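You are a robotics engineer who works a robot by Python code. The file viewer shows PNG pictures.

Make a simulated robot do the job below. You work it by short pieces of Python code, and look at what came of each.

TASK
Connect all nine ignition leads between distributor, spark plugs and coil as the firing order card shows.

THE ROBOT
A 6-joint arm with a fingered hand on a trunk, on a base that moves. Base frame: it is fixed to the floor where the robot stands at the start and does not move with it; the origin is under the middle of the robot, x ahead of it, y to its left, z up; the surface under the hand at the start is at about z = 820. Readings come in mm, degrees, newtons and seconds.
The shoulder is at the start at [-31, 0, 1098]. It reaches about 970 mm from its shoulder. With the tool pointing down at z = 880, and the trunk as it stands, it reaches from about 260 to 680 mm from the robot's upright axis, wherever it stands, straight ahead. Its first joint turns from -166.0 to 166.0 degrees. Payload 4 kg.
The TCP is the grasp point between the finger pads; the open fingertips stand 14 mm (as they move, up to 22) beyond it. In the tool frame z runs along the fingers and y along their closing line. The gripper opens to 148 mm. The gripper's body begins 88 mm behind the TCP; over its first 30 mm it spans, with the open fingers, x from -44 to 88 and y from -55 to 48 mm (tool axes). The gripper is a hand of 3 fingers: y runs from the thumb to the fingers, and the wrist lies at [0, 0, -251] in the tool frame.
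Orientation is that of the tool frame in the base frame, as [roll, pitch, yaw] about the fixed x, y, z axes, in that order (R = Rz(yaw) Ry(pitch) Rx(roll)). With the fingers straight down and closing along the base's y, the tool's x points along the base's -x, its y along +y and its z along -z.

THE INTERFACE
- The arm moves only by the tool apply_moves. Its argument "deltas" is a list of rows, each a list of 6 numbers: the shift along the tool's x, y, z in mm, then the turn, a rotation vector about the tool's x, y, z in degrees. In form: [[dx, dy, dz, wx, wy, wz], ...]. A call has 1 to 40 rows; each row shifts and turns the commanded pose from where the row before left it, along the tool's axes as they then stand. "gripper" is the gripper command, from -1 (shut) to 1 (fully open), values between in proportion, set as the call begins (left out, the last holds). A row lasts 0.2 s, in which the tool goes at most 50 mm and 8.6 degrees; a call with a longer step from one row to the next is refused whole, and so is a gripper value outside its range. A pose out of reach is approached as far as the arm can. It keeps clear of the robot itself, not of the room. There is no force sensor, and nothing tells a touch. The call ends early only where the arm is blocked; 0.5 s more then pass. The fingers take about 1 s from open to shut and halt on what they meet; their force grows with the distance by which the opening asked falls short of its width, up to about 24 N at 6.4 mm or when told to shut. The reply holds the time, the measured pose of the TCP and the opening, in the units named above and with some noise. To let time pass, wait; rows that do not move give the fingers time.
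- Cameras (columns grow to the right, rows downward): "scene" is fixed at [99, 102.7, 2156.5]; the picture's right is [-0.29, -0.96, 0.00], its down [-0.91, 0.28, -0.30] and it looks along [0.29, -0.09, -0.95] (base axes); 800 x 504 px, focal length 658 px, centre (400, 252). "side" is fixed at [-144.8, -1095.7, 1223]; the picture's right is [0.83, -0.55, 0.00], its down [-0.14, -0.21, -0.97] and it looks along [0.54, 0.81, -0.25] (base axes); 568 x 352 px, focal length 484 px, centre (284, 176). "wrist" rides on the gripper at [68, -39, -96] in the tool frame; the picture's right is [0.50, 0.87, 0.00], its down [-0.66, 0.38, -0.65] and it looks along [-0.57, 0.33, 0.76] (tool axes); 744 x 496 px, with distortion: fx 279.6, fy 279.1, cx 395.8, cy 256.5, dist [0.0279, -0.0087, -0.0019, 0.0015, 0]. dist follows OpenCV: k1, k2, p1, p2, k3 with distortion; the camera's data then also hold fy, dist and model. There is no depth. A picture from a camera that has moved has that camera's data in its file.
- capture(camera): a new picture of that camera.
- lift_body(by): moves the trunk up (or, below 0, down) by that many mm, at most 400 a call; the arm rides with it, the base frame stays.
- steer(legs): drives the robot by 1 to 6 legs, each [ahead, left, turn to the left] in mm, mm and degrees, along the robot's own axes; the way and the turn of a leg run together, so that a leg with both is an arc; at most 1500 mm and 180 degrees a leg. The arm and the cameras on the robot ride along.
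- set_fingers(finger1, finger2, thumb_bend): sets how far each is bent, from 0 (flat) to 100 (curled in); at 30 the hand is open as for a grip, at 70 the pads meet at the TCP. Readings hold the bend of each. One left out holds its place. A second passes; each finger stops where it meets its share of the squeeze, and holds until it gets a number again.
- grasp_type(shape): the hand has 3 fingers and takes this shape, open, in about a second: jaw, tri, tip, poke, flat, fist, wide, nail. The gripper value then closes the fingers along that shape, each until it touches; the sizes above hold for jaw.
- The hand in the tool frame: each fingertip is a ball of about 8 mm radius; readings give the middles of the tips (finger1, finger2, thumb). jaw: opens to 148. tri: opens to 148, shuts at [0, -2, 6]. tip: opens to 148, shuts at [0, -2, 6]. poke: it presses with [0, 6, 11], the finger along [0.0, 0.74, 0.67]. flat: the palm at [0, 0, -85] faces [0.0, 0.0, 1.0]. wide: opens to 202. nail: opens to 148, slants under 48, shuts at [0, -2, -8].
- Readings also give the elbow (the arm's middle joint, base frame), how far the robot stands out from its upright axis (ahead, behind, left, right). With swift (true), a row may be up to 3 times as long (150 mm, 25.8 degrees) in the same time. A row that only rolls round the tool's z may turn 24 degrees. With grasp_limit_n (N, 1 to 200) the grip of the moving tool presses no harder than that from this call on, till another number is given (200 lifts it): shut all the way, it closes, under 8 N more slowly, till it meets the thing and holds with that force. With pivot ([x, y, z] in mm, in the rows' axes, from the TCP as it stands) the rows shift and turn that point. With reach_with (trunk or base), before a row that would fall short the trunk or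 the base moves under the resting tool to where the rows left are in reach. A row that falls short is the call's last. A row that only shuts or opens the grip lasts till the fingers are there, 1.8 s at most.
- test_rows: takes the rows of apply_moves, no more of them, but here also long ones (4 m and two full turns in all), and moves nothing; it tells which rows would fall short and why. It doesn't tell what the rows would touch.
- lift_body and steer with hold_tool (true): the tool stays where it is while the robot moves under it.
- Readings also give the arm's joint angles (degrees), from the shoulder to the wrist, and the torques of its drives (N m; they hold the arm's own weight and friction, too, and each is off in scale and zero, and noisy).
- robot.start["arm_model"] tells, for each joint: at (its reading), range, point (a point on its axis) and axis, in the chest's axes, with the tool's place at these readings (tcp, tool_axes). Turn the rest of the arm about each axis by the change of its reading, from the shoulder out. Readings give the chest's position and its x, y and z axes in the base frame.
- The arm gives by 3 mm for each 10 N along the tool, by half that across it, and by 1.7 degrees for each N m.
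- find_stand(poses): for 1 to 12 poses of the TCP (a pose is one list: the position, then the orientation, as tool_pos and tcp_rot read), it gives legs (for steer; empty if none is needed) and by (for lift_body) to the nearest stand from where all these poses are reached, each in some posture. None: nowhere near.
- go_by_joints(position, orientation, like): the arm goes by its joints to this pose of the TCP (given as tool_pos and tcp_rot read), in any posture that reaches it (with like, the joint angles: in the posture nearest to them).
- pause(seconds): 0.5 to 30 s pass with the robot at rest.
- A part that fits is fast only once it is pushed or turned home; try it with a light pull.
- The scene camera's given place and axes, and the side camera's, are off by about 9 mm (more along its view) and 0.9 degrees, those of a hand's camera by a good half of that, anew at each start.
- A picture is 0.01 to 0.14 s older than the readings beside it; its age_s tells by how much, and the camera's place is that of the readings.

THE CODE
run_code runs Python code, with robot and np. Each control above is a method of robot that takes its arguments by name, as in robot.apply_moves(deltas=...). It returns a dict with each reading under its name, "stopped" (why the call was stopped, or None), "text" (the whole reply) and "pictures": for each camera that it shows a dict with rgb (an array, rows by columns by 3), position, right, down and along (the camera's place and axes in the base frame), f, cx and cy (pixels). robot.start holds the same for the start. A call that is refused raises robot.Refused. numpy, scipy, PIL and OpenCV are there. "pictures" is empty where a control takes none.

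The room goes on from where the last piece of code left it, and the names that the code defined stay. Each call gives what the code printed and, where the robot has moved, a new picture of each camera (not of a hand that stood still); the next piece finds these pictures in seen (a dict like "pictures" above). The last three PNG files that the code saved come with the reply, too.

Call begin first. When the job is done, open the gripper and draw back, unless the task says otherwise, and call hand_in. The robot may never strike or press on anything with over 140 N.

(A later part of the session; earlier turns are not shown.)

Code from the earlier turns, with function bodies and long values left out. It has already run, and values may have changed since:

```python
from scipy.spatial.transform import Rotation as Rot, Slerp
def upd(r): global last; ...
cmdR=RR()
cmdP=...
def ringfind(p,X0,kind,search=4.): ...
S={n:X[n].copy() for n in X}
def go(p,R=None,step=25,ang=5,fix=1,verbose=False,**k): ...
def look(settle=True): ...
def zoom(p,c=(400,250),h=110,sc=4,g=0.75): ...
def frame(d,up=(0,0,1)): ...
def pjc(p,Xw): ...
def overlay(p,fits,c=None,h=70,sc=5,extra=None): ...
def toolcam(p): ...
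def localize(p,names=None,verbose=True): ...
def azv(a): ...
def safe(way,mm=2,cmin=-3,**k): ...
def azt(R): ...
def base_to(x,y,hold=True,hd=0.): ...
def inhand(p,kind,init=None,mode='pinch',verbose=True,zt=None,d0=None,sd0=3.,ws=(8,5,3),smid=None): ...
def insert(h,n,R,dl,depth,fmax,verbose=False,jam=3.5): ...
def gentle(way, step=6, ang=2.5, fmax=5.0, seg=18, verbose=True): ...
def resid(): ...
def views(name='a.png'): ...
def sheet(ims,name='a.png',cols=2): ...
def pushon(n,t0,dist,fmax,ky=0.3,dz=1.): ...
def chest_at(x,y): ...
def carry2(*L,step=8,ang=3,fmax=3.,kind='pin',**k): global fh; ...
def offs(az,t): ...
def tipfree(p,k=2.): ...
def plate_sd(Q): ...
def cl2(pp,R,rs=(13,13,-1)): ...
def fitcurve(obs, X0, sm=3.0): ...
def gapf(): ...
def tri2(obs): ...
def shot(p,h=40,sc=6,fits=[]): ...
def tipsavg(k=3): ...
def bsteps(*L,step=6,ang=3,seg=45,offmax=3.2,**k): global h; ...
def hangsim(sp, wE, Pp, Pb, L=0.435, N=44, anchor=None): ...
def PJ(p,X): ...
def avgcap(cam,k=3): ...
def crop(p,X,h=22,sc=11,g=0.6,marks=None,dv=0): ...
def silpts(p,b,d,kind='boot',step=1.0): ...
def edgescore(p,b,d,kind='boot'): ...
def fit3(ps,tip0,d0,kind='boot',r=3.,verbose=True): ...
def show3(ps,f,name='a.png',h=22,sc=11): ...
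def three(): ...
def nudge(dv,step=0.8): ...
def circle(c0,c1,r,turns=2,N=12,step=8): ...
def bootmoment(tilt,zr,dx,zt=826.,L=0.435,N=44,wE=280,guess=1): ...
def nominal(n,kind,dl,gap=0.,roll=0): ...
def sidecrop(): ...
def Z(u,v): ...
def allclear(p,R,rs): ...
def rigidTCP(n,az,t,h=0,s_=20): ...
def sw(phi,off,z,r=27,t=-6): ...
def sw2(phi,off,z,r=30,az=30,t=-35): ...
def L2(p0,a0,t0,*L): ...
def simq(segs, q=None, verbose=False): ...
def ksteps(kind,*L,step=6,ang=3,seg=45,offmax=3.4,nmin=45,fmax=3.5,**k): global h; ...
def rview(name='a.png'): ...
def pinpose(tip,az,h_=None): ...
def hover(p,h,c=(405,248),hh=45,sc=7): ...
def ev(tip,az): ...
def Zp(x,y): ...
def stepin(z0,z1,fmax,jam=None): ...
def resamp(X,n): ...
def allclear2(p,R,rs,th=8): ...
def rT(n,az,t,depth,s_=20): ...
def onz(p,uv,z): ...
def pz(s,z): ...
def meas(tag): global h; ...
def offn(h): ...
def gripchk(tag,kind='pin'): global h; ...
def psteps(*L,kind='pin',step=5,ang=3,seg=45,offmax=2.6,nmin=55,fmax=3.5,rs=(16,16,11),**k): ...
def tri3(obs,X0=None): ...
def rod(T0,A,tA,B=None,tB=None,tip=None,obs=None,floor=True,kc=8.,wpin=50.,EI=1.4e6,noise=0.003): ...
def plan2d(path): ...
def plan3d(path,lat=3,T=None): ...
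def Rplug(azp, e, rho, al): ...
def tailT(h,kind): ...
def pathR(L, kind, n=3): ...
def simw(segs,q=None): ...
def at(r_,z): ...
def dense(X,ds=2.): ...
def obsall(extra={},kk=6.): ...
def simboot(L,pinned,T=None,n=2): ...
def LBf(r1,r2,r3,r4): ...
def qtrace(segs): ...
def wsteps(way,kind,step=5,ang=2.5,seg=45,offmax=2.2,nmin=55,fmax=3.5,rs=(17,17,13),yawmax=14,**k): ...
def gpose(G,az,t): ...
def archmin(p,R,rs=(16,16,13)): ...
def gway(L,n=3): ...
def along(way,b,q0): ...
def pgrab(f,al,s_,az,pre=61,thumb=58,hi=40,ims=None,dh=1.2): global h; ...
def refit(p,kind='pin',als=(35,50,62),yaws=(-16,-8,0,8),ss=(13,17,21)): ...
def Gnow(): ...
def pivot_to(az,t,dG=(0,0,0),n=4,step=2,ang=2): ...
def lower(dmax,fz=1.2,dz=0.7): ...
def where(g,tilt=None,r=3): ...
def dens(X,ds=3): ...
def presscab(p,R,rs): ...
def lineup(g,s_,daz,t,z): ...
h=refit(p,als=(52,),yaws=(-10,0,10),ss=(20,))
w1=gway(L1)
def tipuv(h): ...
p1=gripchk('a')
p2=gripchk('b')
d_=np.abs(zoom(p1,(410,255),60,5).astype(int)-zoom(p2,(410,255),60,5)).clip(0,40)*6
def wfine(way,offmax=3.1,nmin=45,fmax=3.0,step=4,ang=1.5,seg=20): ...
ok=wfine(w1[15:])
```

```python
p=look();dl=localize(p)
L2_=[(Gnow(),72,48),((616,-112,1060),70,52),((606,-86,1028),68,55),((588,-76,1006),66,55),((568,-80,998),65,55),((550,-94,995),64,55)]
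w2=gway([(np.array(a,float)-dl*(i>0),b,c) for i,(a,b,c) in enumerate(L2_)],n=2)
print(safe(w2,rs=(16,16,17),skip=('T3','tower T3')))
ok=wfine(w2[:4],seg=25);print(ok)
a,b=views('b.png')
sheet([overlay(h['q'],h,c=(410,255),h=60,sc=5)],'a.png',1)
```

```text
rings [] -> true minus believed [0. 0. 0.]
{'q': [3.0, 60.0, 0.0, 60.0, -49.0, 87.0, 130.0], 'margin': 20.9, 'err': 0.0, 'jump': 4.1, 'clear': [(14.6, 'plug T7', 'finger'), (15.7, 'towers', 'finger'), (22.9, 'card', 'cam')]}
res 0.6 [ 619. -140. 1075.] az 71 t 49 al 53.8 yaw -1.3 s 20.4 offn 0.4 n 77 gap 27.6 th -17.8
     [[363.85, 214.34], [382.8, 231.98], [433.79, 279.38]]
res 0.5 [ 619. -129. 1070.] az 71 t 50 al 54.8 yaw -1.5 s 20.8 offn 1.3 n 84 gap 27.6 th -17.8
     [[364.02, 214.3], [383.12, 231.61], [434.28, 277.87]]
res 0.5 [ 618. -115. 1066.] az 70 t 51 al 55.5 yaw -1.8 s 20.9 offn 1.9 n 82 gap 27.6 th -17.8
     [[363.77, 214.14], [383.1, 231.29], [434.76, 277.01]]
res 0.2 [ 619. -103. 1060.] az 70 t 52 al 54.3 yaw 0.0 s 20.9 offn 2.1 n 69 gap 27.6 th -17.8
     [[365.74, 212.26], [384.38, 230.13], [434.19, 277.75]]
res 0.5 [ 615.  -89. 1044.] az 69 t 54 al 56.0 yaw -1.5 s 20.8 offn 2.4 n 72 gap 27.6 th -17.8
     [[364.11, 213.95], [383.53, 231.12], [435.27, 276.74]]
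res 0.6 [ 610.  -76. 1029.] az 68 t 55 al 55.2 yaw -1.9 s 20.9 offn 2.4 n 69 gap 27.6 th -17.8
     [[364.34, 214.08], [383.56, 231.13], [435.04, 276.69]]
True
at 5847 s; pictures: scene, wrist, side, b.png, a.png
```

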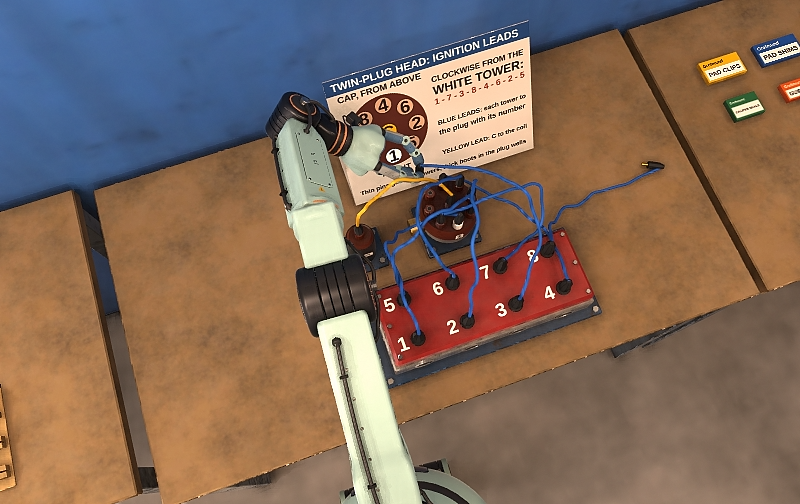

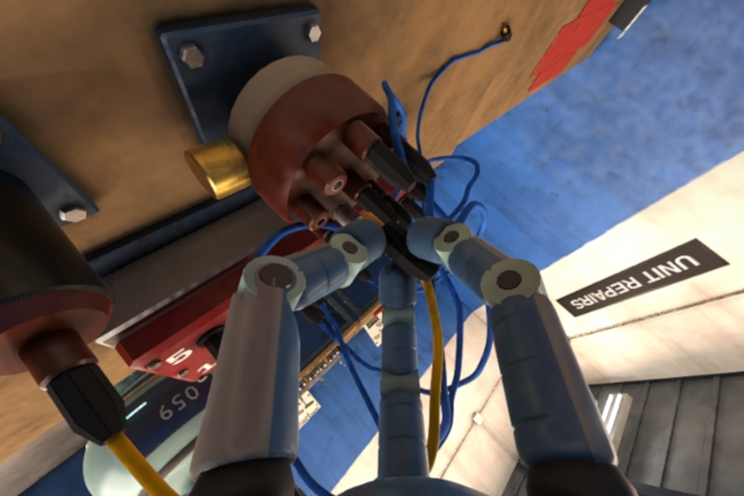

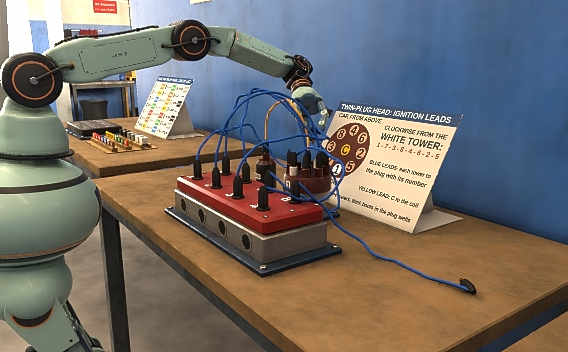

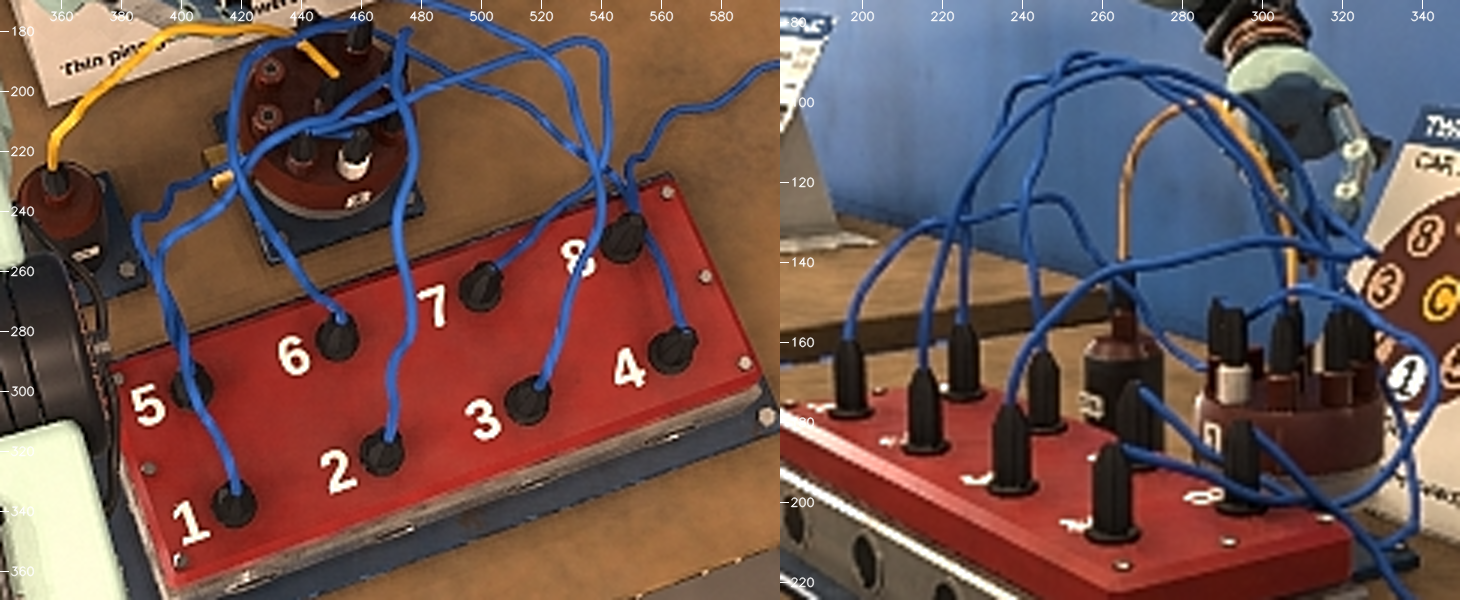

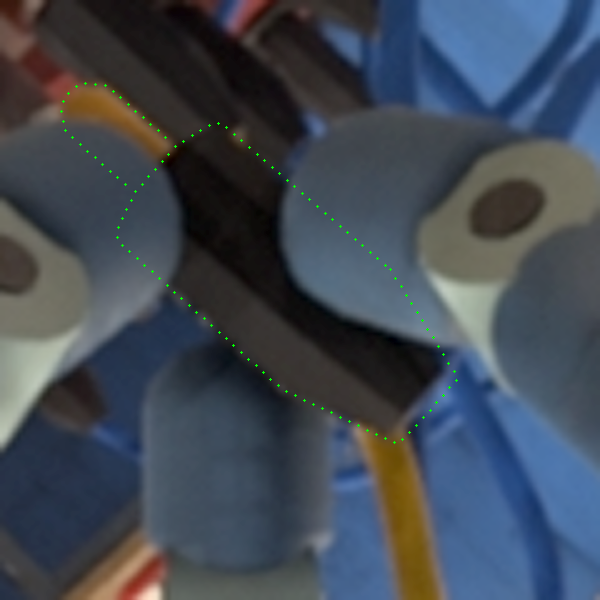

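```python
p=look()
for n in ('T3','T8'):
    v=S[n]-p['position'];print(n,np.linalg.norm(v),-v[2]/np.linalg.norm(v),ringfind(p,S[n],'t',6.))
sheet([crop(p,S['T8'],marks=np.array([S['T8']+8.5*azv(a) for a in range(0,360,30)])),crop(p,S['T3'],marks=np.array([S['T3']+8.5*azv(a) for a in range(0,360,30)])),overlay(p,[nominal(n,'pin',np.zeros(3)) for n in ('T4','TC','T7')],c=(360,190),h=60,sc=4)],'a.png',3)
```

```text
T3 214.05481962625353 0.4233968739180103 (array([547.87, -93.76, 954.7 ]), np.float64(0.8344937238604953), np.float64(174.37714370509227))
T8 195.27716220243585 0.4641102956160677 (array([ 579.56, -105.48,  954.7 ]), np.float64(0.829258881116911), np.float64(262.2022836168343))
at 5848 s; pictures: scene, wrist, side, a.png
```

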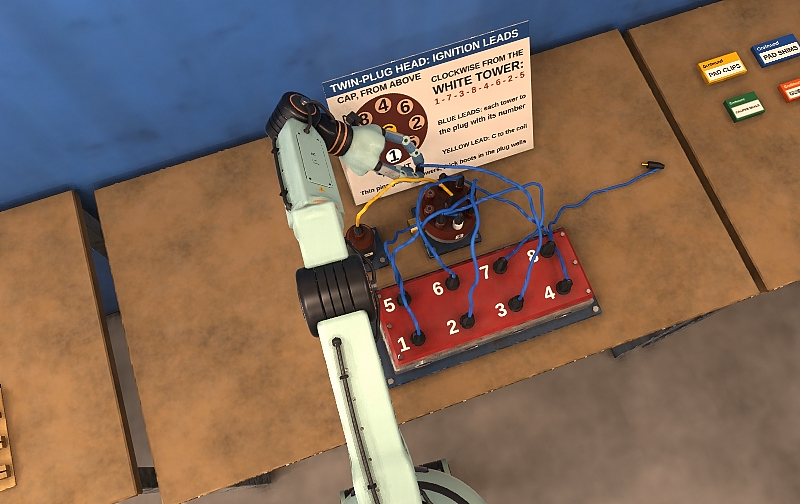

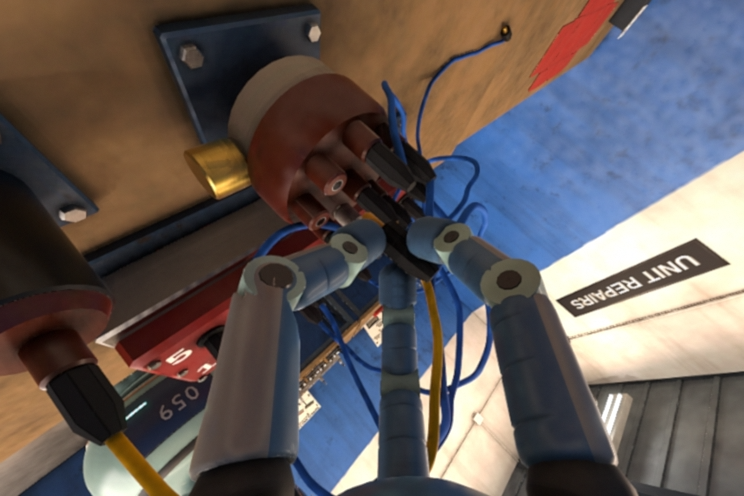

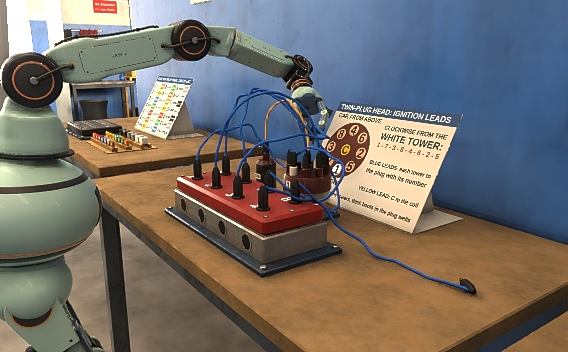

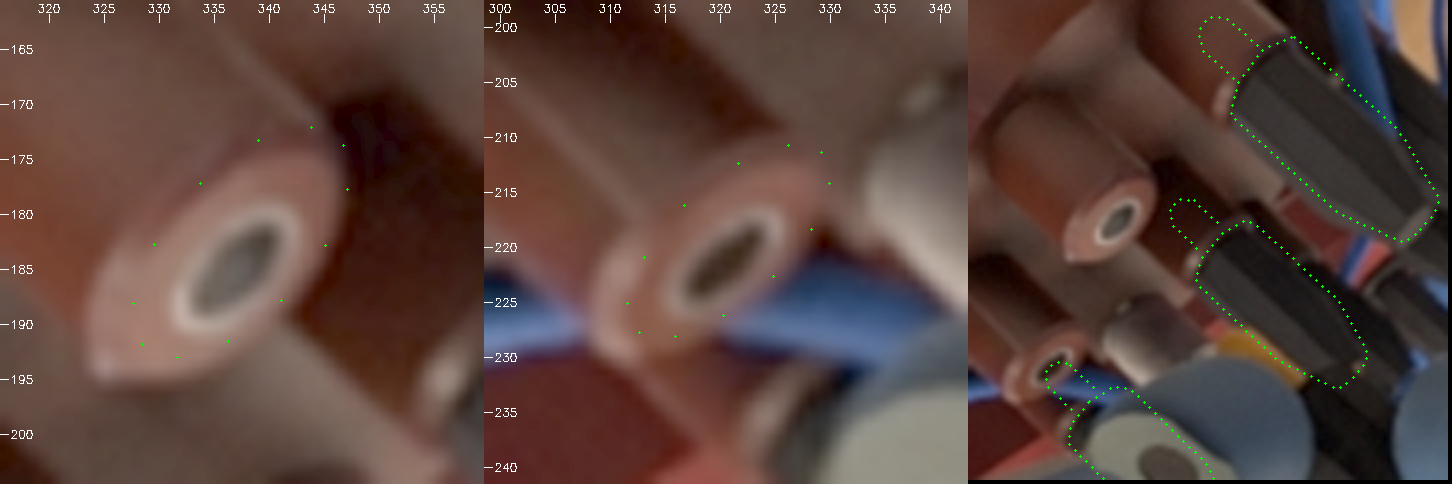

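```python
ok=wfine(w2[4:8],seg=15,offmax=3.3);print(ok)
p=look();dl=localize(p)
a,b=views('b.png')
sheet([overlay(h['q'],h,c=(390,235),h=75,sc=6)],'a.png',1)
```

```text
res 0.7 [ 606.  -74. 1023.] az 68 t 55 al 53.8 yaw 1.0 s 20.9 offn 2.7 n 71 gap 27.6 th -17.8
     [[366.86, 210.99], [385.23, 229.21], [434.28, 277.74]]
res 0.6 [ 602.  -71. 1017.] az 67 t 55 al 55.0 yaw -1.9 s 20.8 offn 1.8 n 66 gap 27.6 th -17.8
     [[363.95, 214.27], [383.2, 231.43], [434.78, 277.29]]
res 0.5 [ 597.  -69. 1011.] az 67 t 55 al 55.3 yaw -1.8 s 20.7 offn 2.4 n 70 gap 27.6 th -17.8
     [[364.57, 214.08], [383.82, 231.19], [435.27, 276.86]]
res 0.5 [ 592.  -67. 1006.] az 66 t 55 al 55.9 yaw 2.3 s 22.3 offn 3.0 n 66 gap 27.6 th -17.8
     [[364.72, 208.55], [383.38, 227.01], [432.43, 275.44]]
res 0.5 [ 582.  -68. 1002.] az 65 t 55 al 64.8 yaw 3.6 s 21.4 offn 2.0 n 65 gap 27.6 th -17.8
     [[359.75, 211.36], [380.79, 229.69], [433.5, 275.51]]
res 0.4 [573. -71. 998.] az 65 t 55 al 56.5 yaw 0.4 s 21.2 offn 2.9 n 59 gap 27.6 th -17.8
     [[364.72, 211.7], [383.9, 229.47], [434.53, 276.28]]
True
rings [('T8', [-1.2, 0.8])] -> true minus believed [ 0.92 -0.92 -0.12]
at 5853 s; pictures: scene, wrist, side, b.png, a.png
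```

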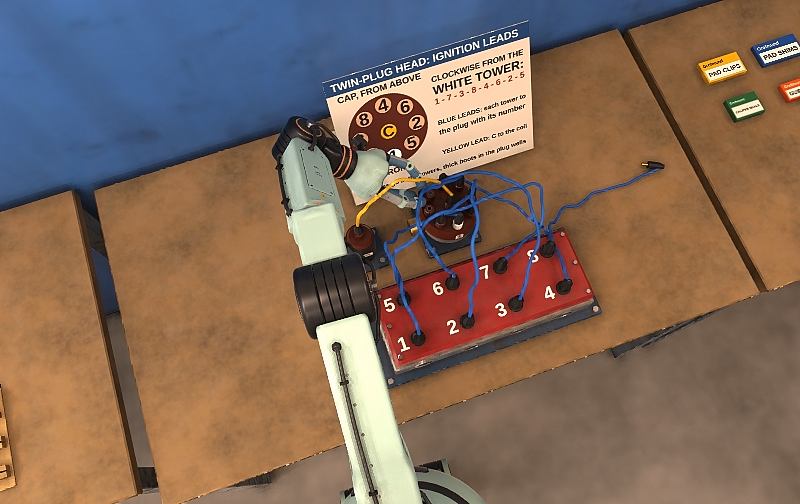

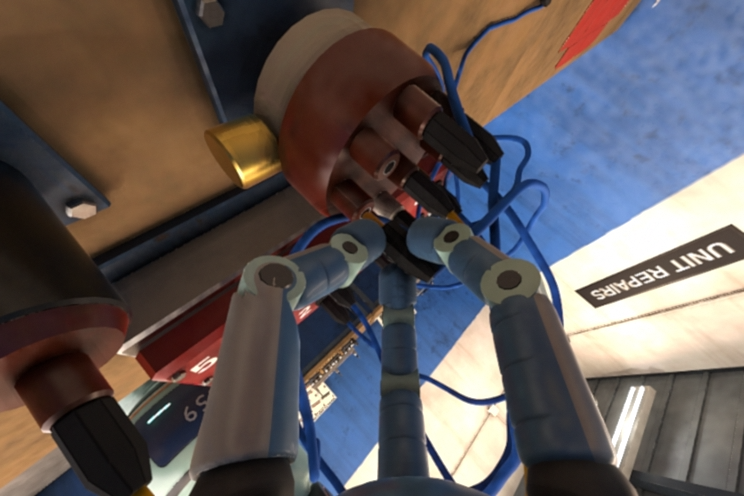

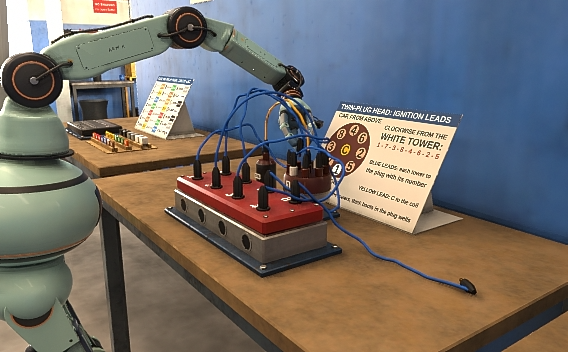

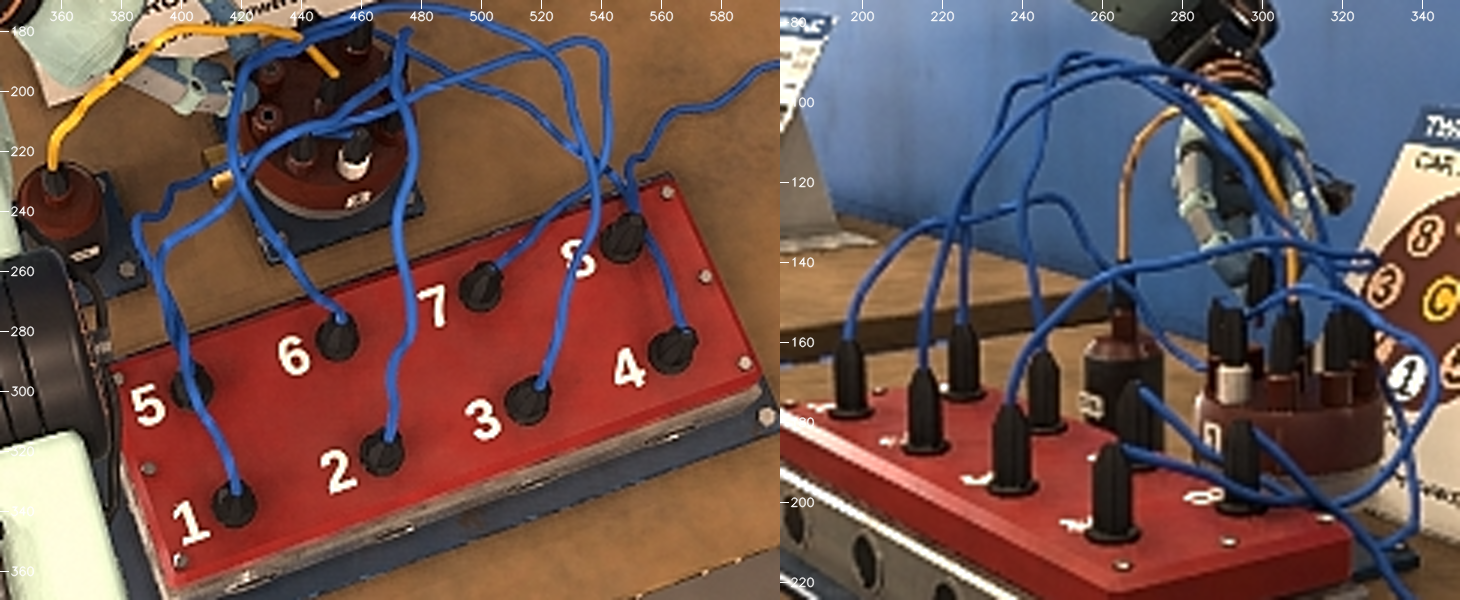

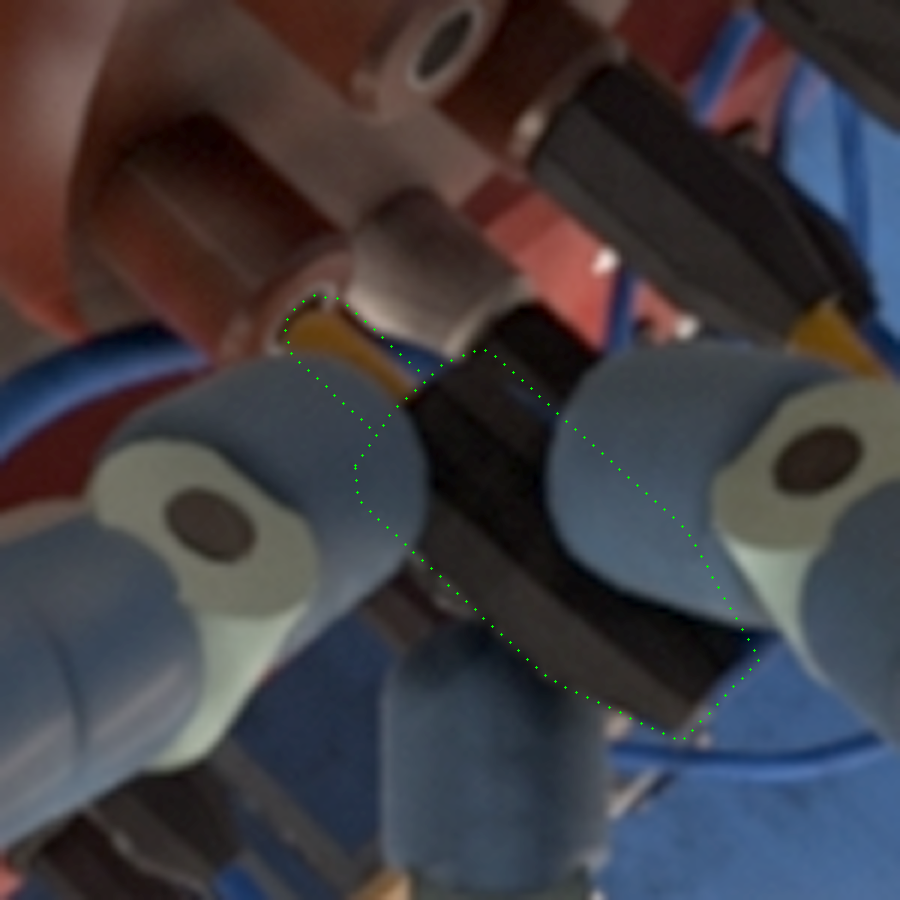

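```python
hA=inhand(p1,'pin',init=dict(b=h['b'],F=frame(np.array([-0.02,-np.sin(np.radians(56)),np.cos(np.radians(56))]),(0,-1,0))),mode='two')
hB=inhand(p2,'pin',init=hA,mode='two')
print(tipuv(hA),tipuv(hB),offn(hA),offn(hB))
q=toolcam(p)
sheet([overlay(hB['q'],hB,c=(400,245),h=50,sc=8),overlay(q,hB,c=(400,245),h=50,sc=8)],'a.png',2)
```

```text
in hand: tip [ -1.96 -21.77  30.94] al 56.5 yaw -1.0 s 21.1 off [ 0.6 -1.8 -2.7] n 91 161 rms 0.25 tipd [15.0, 13.4, 18.7] | W [ 604.87 -284.6  1063.23] [ 0.39  0.42 -0.82]
in hand: tip [ -1.93 -21.89  30.85] al 56.8 yaw -0.9 s 21.2 off [ 0.6 -1.8 -2.8] n 90 161 rms 0.25 tipd [15.0, 13.3, 18.6] | W [ 604.97 -284.49 1063.26] [ 0.39  0.42 -0.82]
[[364.15, 213.77], [383.45, 230.93], [434.6, 276.31]] [[363.96, 213.73], [383.31, 230.9], [434.52, 276.24]] 2.3822864010741958 2.3545664101318975
at 5853 s; pictures: a.png
```

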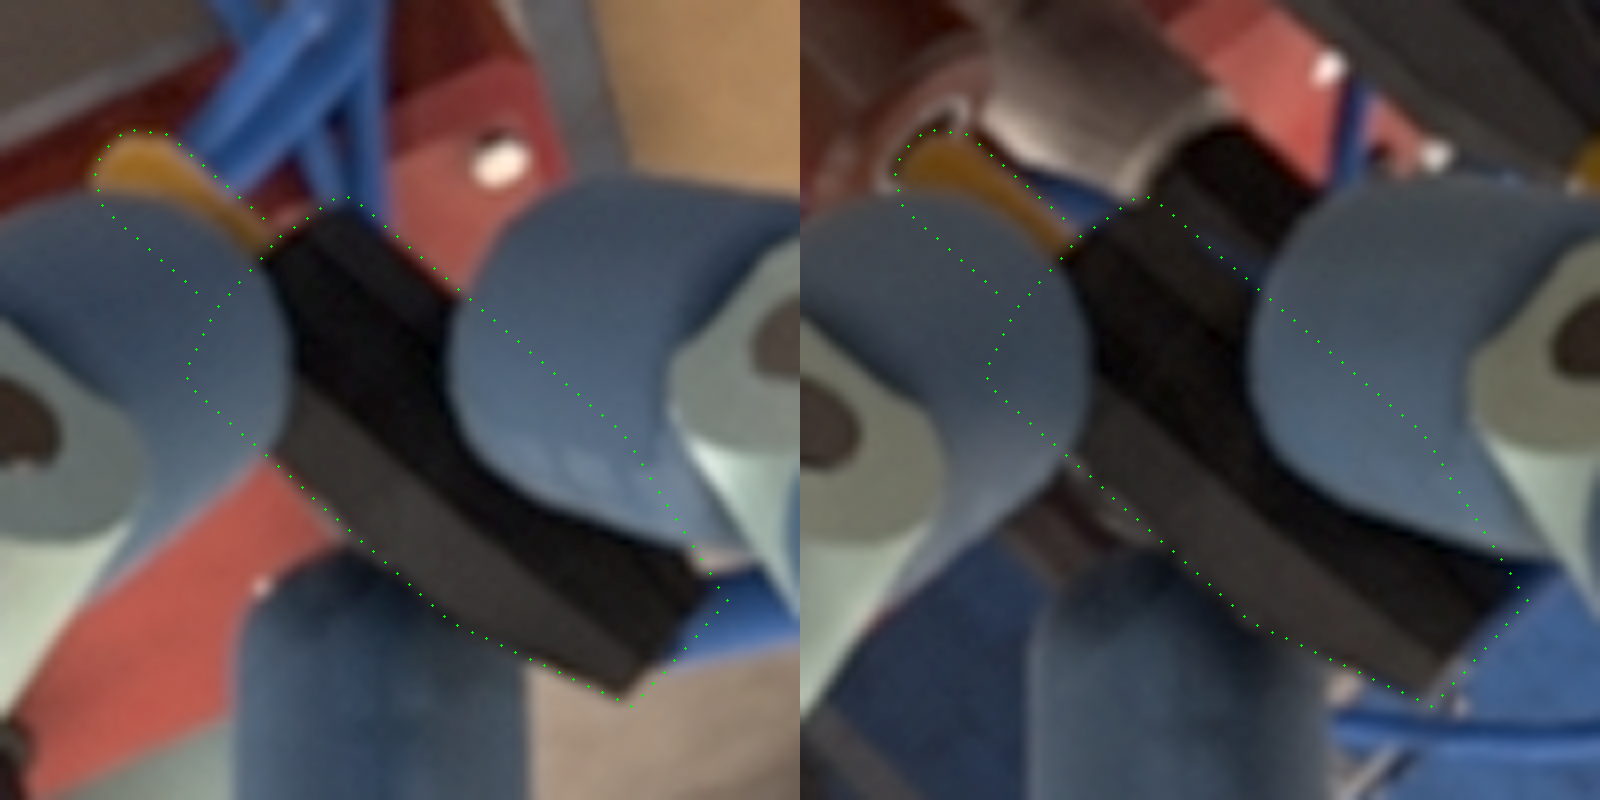

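```python
h=hB;hI=hB
pH,RH=pinpose(S['T3']-dl+[0,0,5],64);print(pH,azt(RH),cmdP,archmin(pH,RH,(16,16,17)),allclear2(pH,RH,(16,16,17)))
print(gentle([((cmdP+pH)/2+[0,0,1.5],RH),(pH,RH)],step=2,ang=1,seg=8,fmax=3))
p=look();dl=localize(p);q=toolcam(p)
tipw=p['tp']+p['tR']@h['tip'];print('tip-socket',tipw-(S['T3']-dl))
ring=np.array([S['T3']-dl+3.6*azv(a) for a in range(0,360,30)]+[S['T3']-dl])
sheet([overlay(q,h,c=(385,230),h=50,sc=8),crop(p,S['T3']-dl,marks=ring,h=25,sc=16)],'a.png',2)
a,b=views('b.png')
```

```text
[556.4  -81.31 995.06] (np.float64(64.0), np.float64(56.8029065233031)) [573.18 -70.73 998.12] (1, 'Y', 'f2') Y:1f2
felt [0.1, 0.1, 0.3, 0.5]
True
rings [('T3', [0.2, 1.0]), ('T8', [-0.2, 1.0])] -> true minus believed [ 0.46 -0.6   0.25]
tip-socket [-0.39  0.33  5.8 ]
at 5858 s; pictures: scene, wrist, side, a.png, b.png
```

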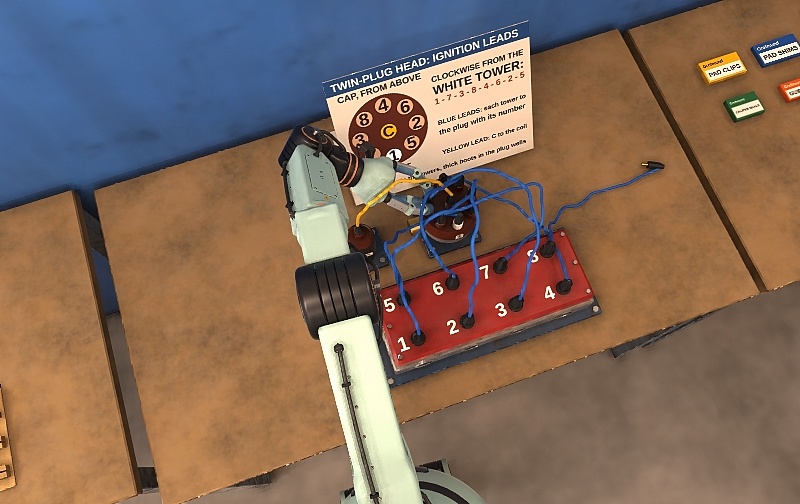

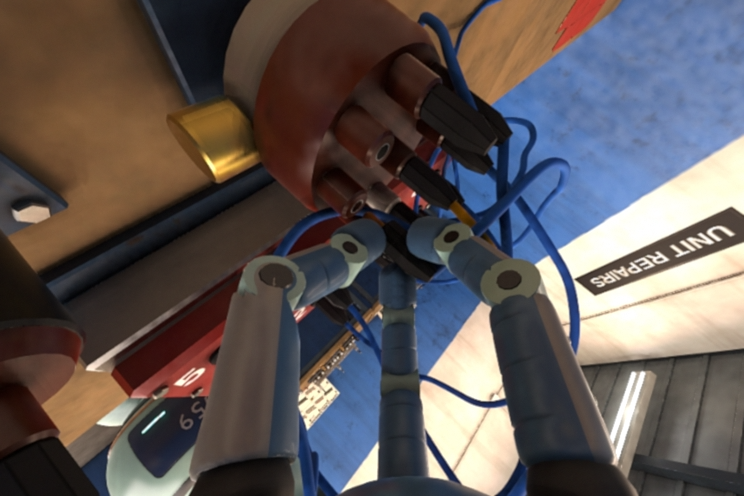

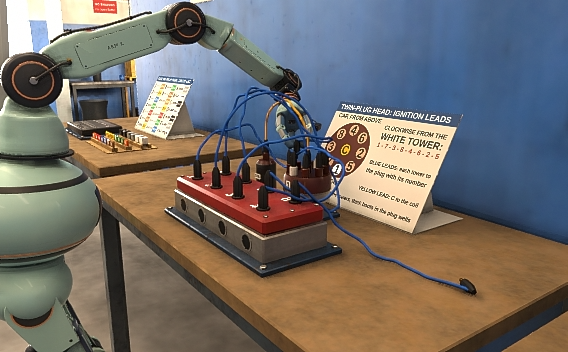

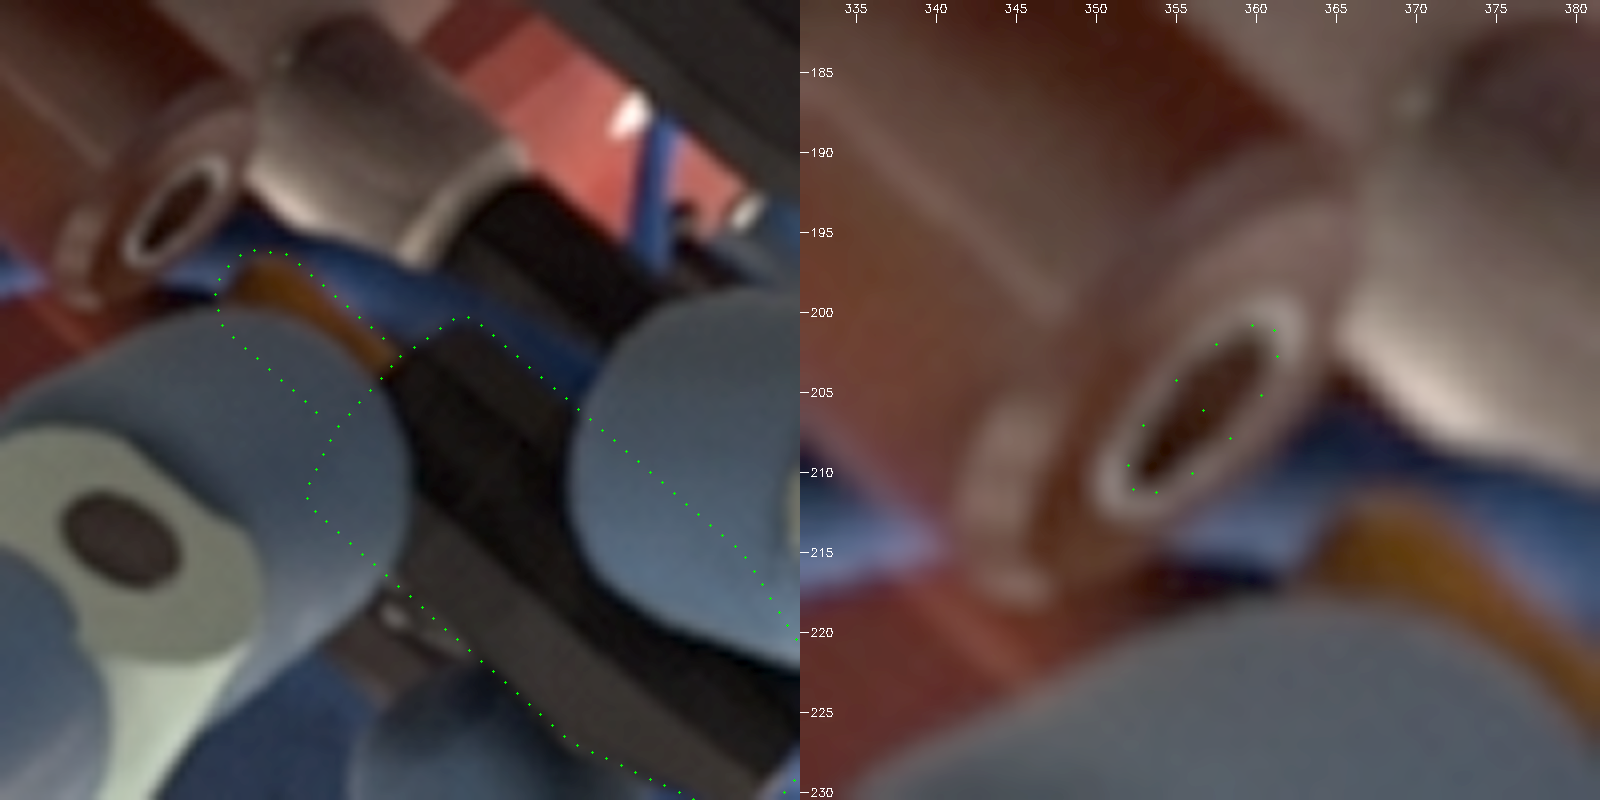

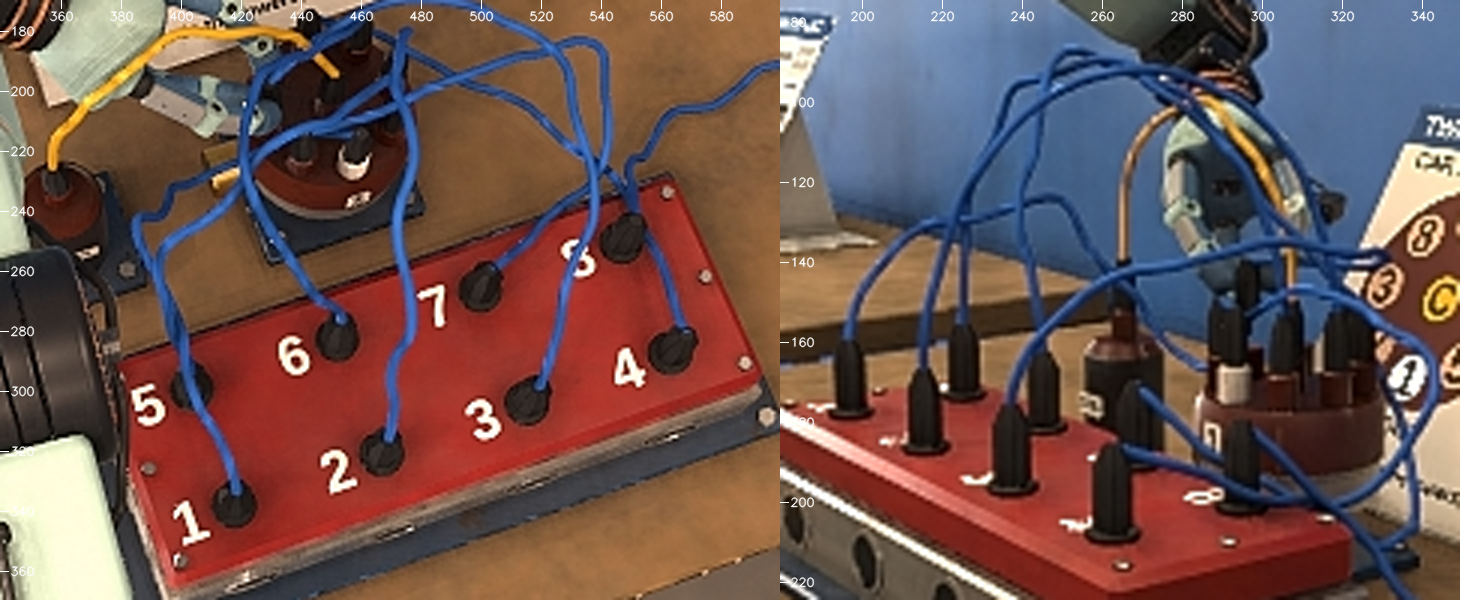

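```python
res,t0i,tg=insert(h,'T3',RH,dl,7,6,jam=2.5)
p=look(False);q=toolcam(p)
sheet([overlay(q,h,c=(385,230),h=50,sc=8),crop(p,S['T3']-dl,marks=ring,h=25,sc=16)],'a.png',2)
```

```text
done -2:-0.2 -0:-0.4 0:-0.2 2:-0.0 2:-0.3 4:0.5 4:1.0 6:2.2 6:3.2 F [-0.07  0.04  3.21] [[12.5, 6.1, 8.0], [-14.8, 7.2, 9.2], [0.2, -17.8, 6.0]]
at 5865 s; pictures: scene, wrist, side, a.png
```

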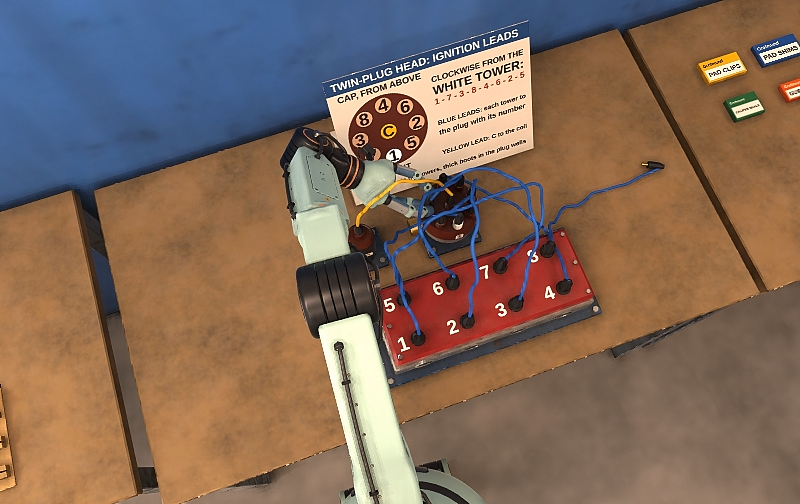

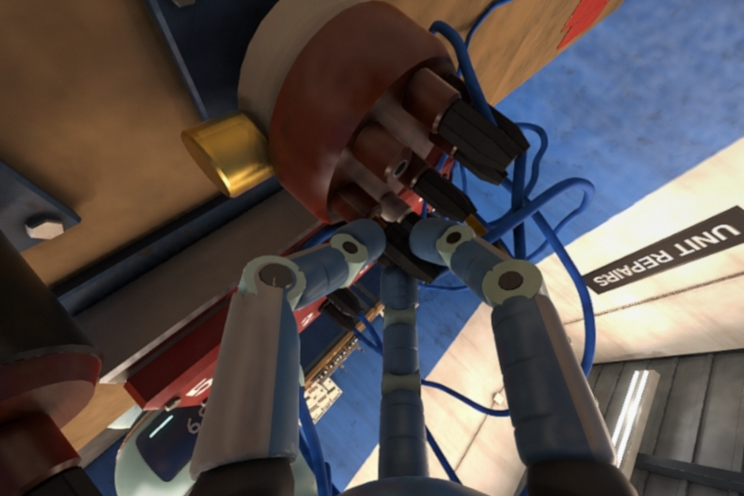

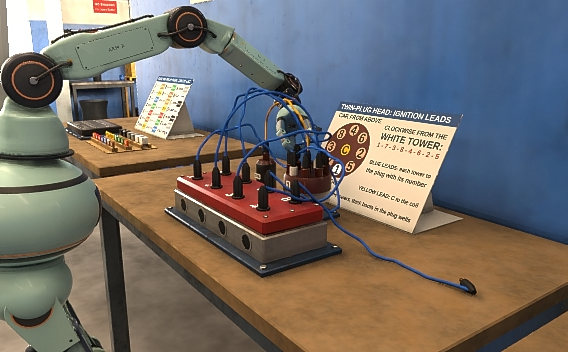

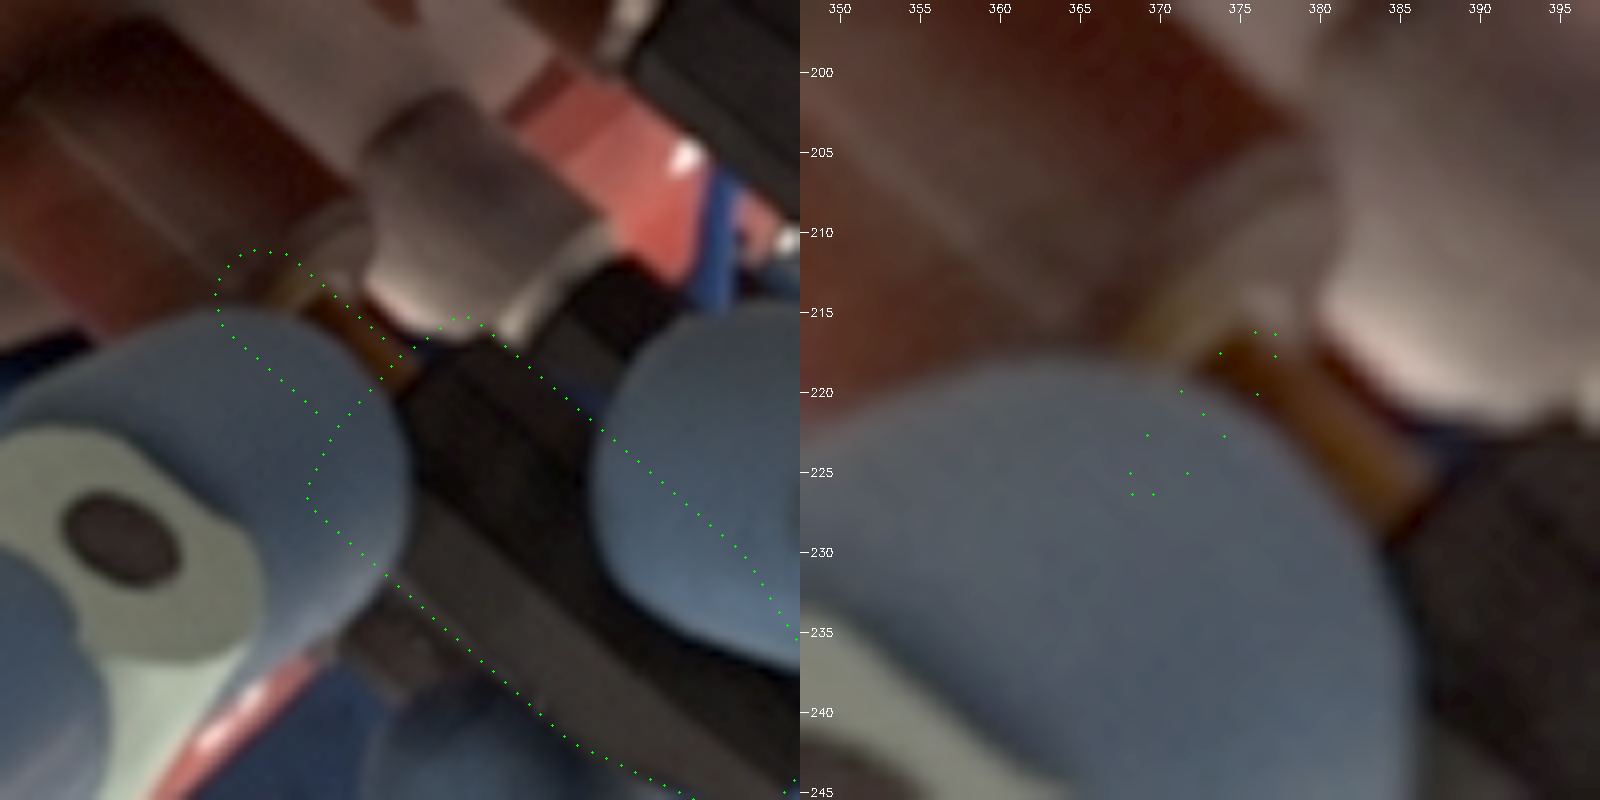

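```python
pushon('T3',t0i,8,10)
p=look(False);q=toolcam(p)
sheet([overlay(p,nominal('T3','pin',dl),c=(400,240),h=55,sc=8)],'a.png',1)
```

```text
1:2.4 2:3.7 3:4.5 4:2.9 5:3.9 6:5.3 7:4.8 8:5.8 [-0.48  0.51  5.83] lat [-0.11  0.43  0.  ] [[11.5, 8.4, 8.5], [-14.9, 9.9, 8.6], [0.2, -17.8, 6.0]]
at 5869 s; pictures: scene, wrist, side, a.png
```

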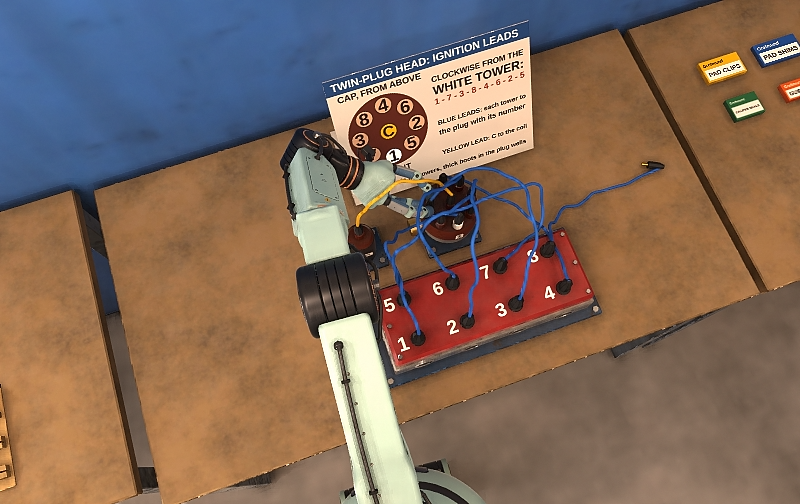

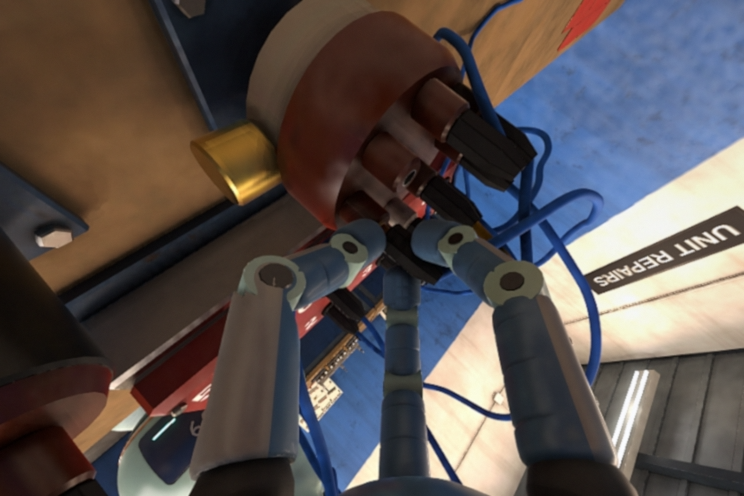

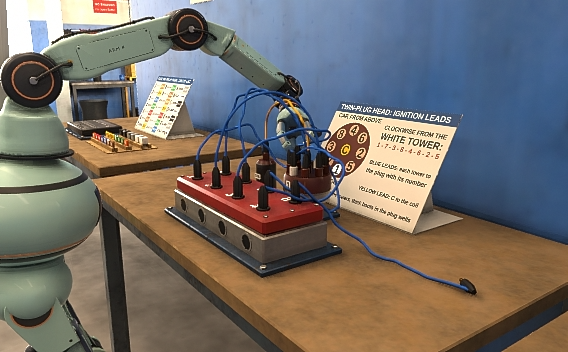

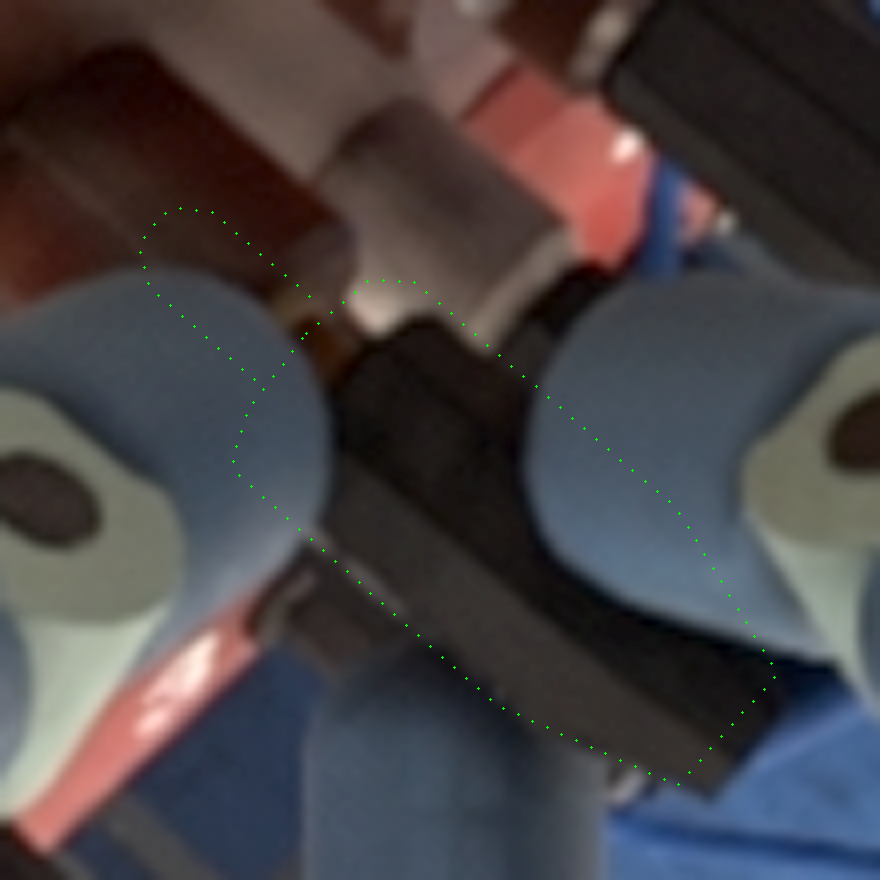

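```python
pushon('T3',t0i,7,14)
p=look(False);q=toolcam(p)
sheet([overlay(p,nominal('T3','pin',dl),c=(400,240),h=55,sc=8)],'a.png',1)
```

```text
1:7.0 2:7.0 3:8.1 4:4.5 5:4.6 6:4.9 7:6.5 [-0.47  0.39  6.52] lat [-0.23 -0.26  0.  ] [[12.2, 8.2, 8.0], [-14.6, 10.2, 8.4], [0.2, -17.8, 6.0]]
at 5872 s; pictures: scene, wrist, side, a.png
```

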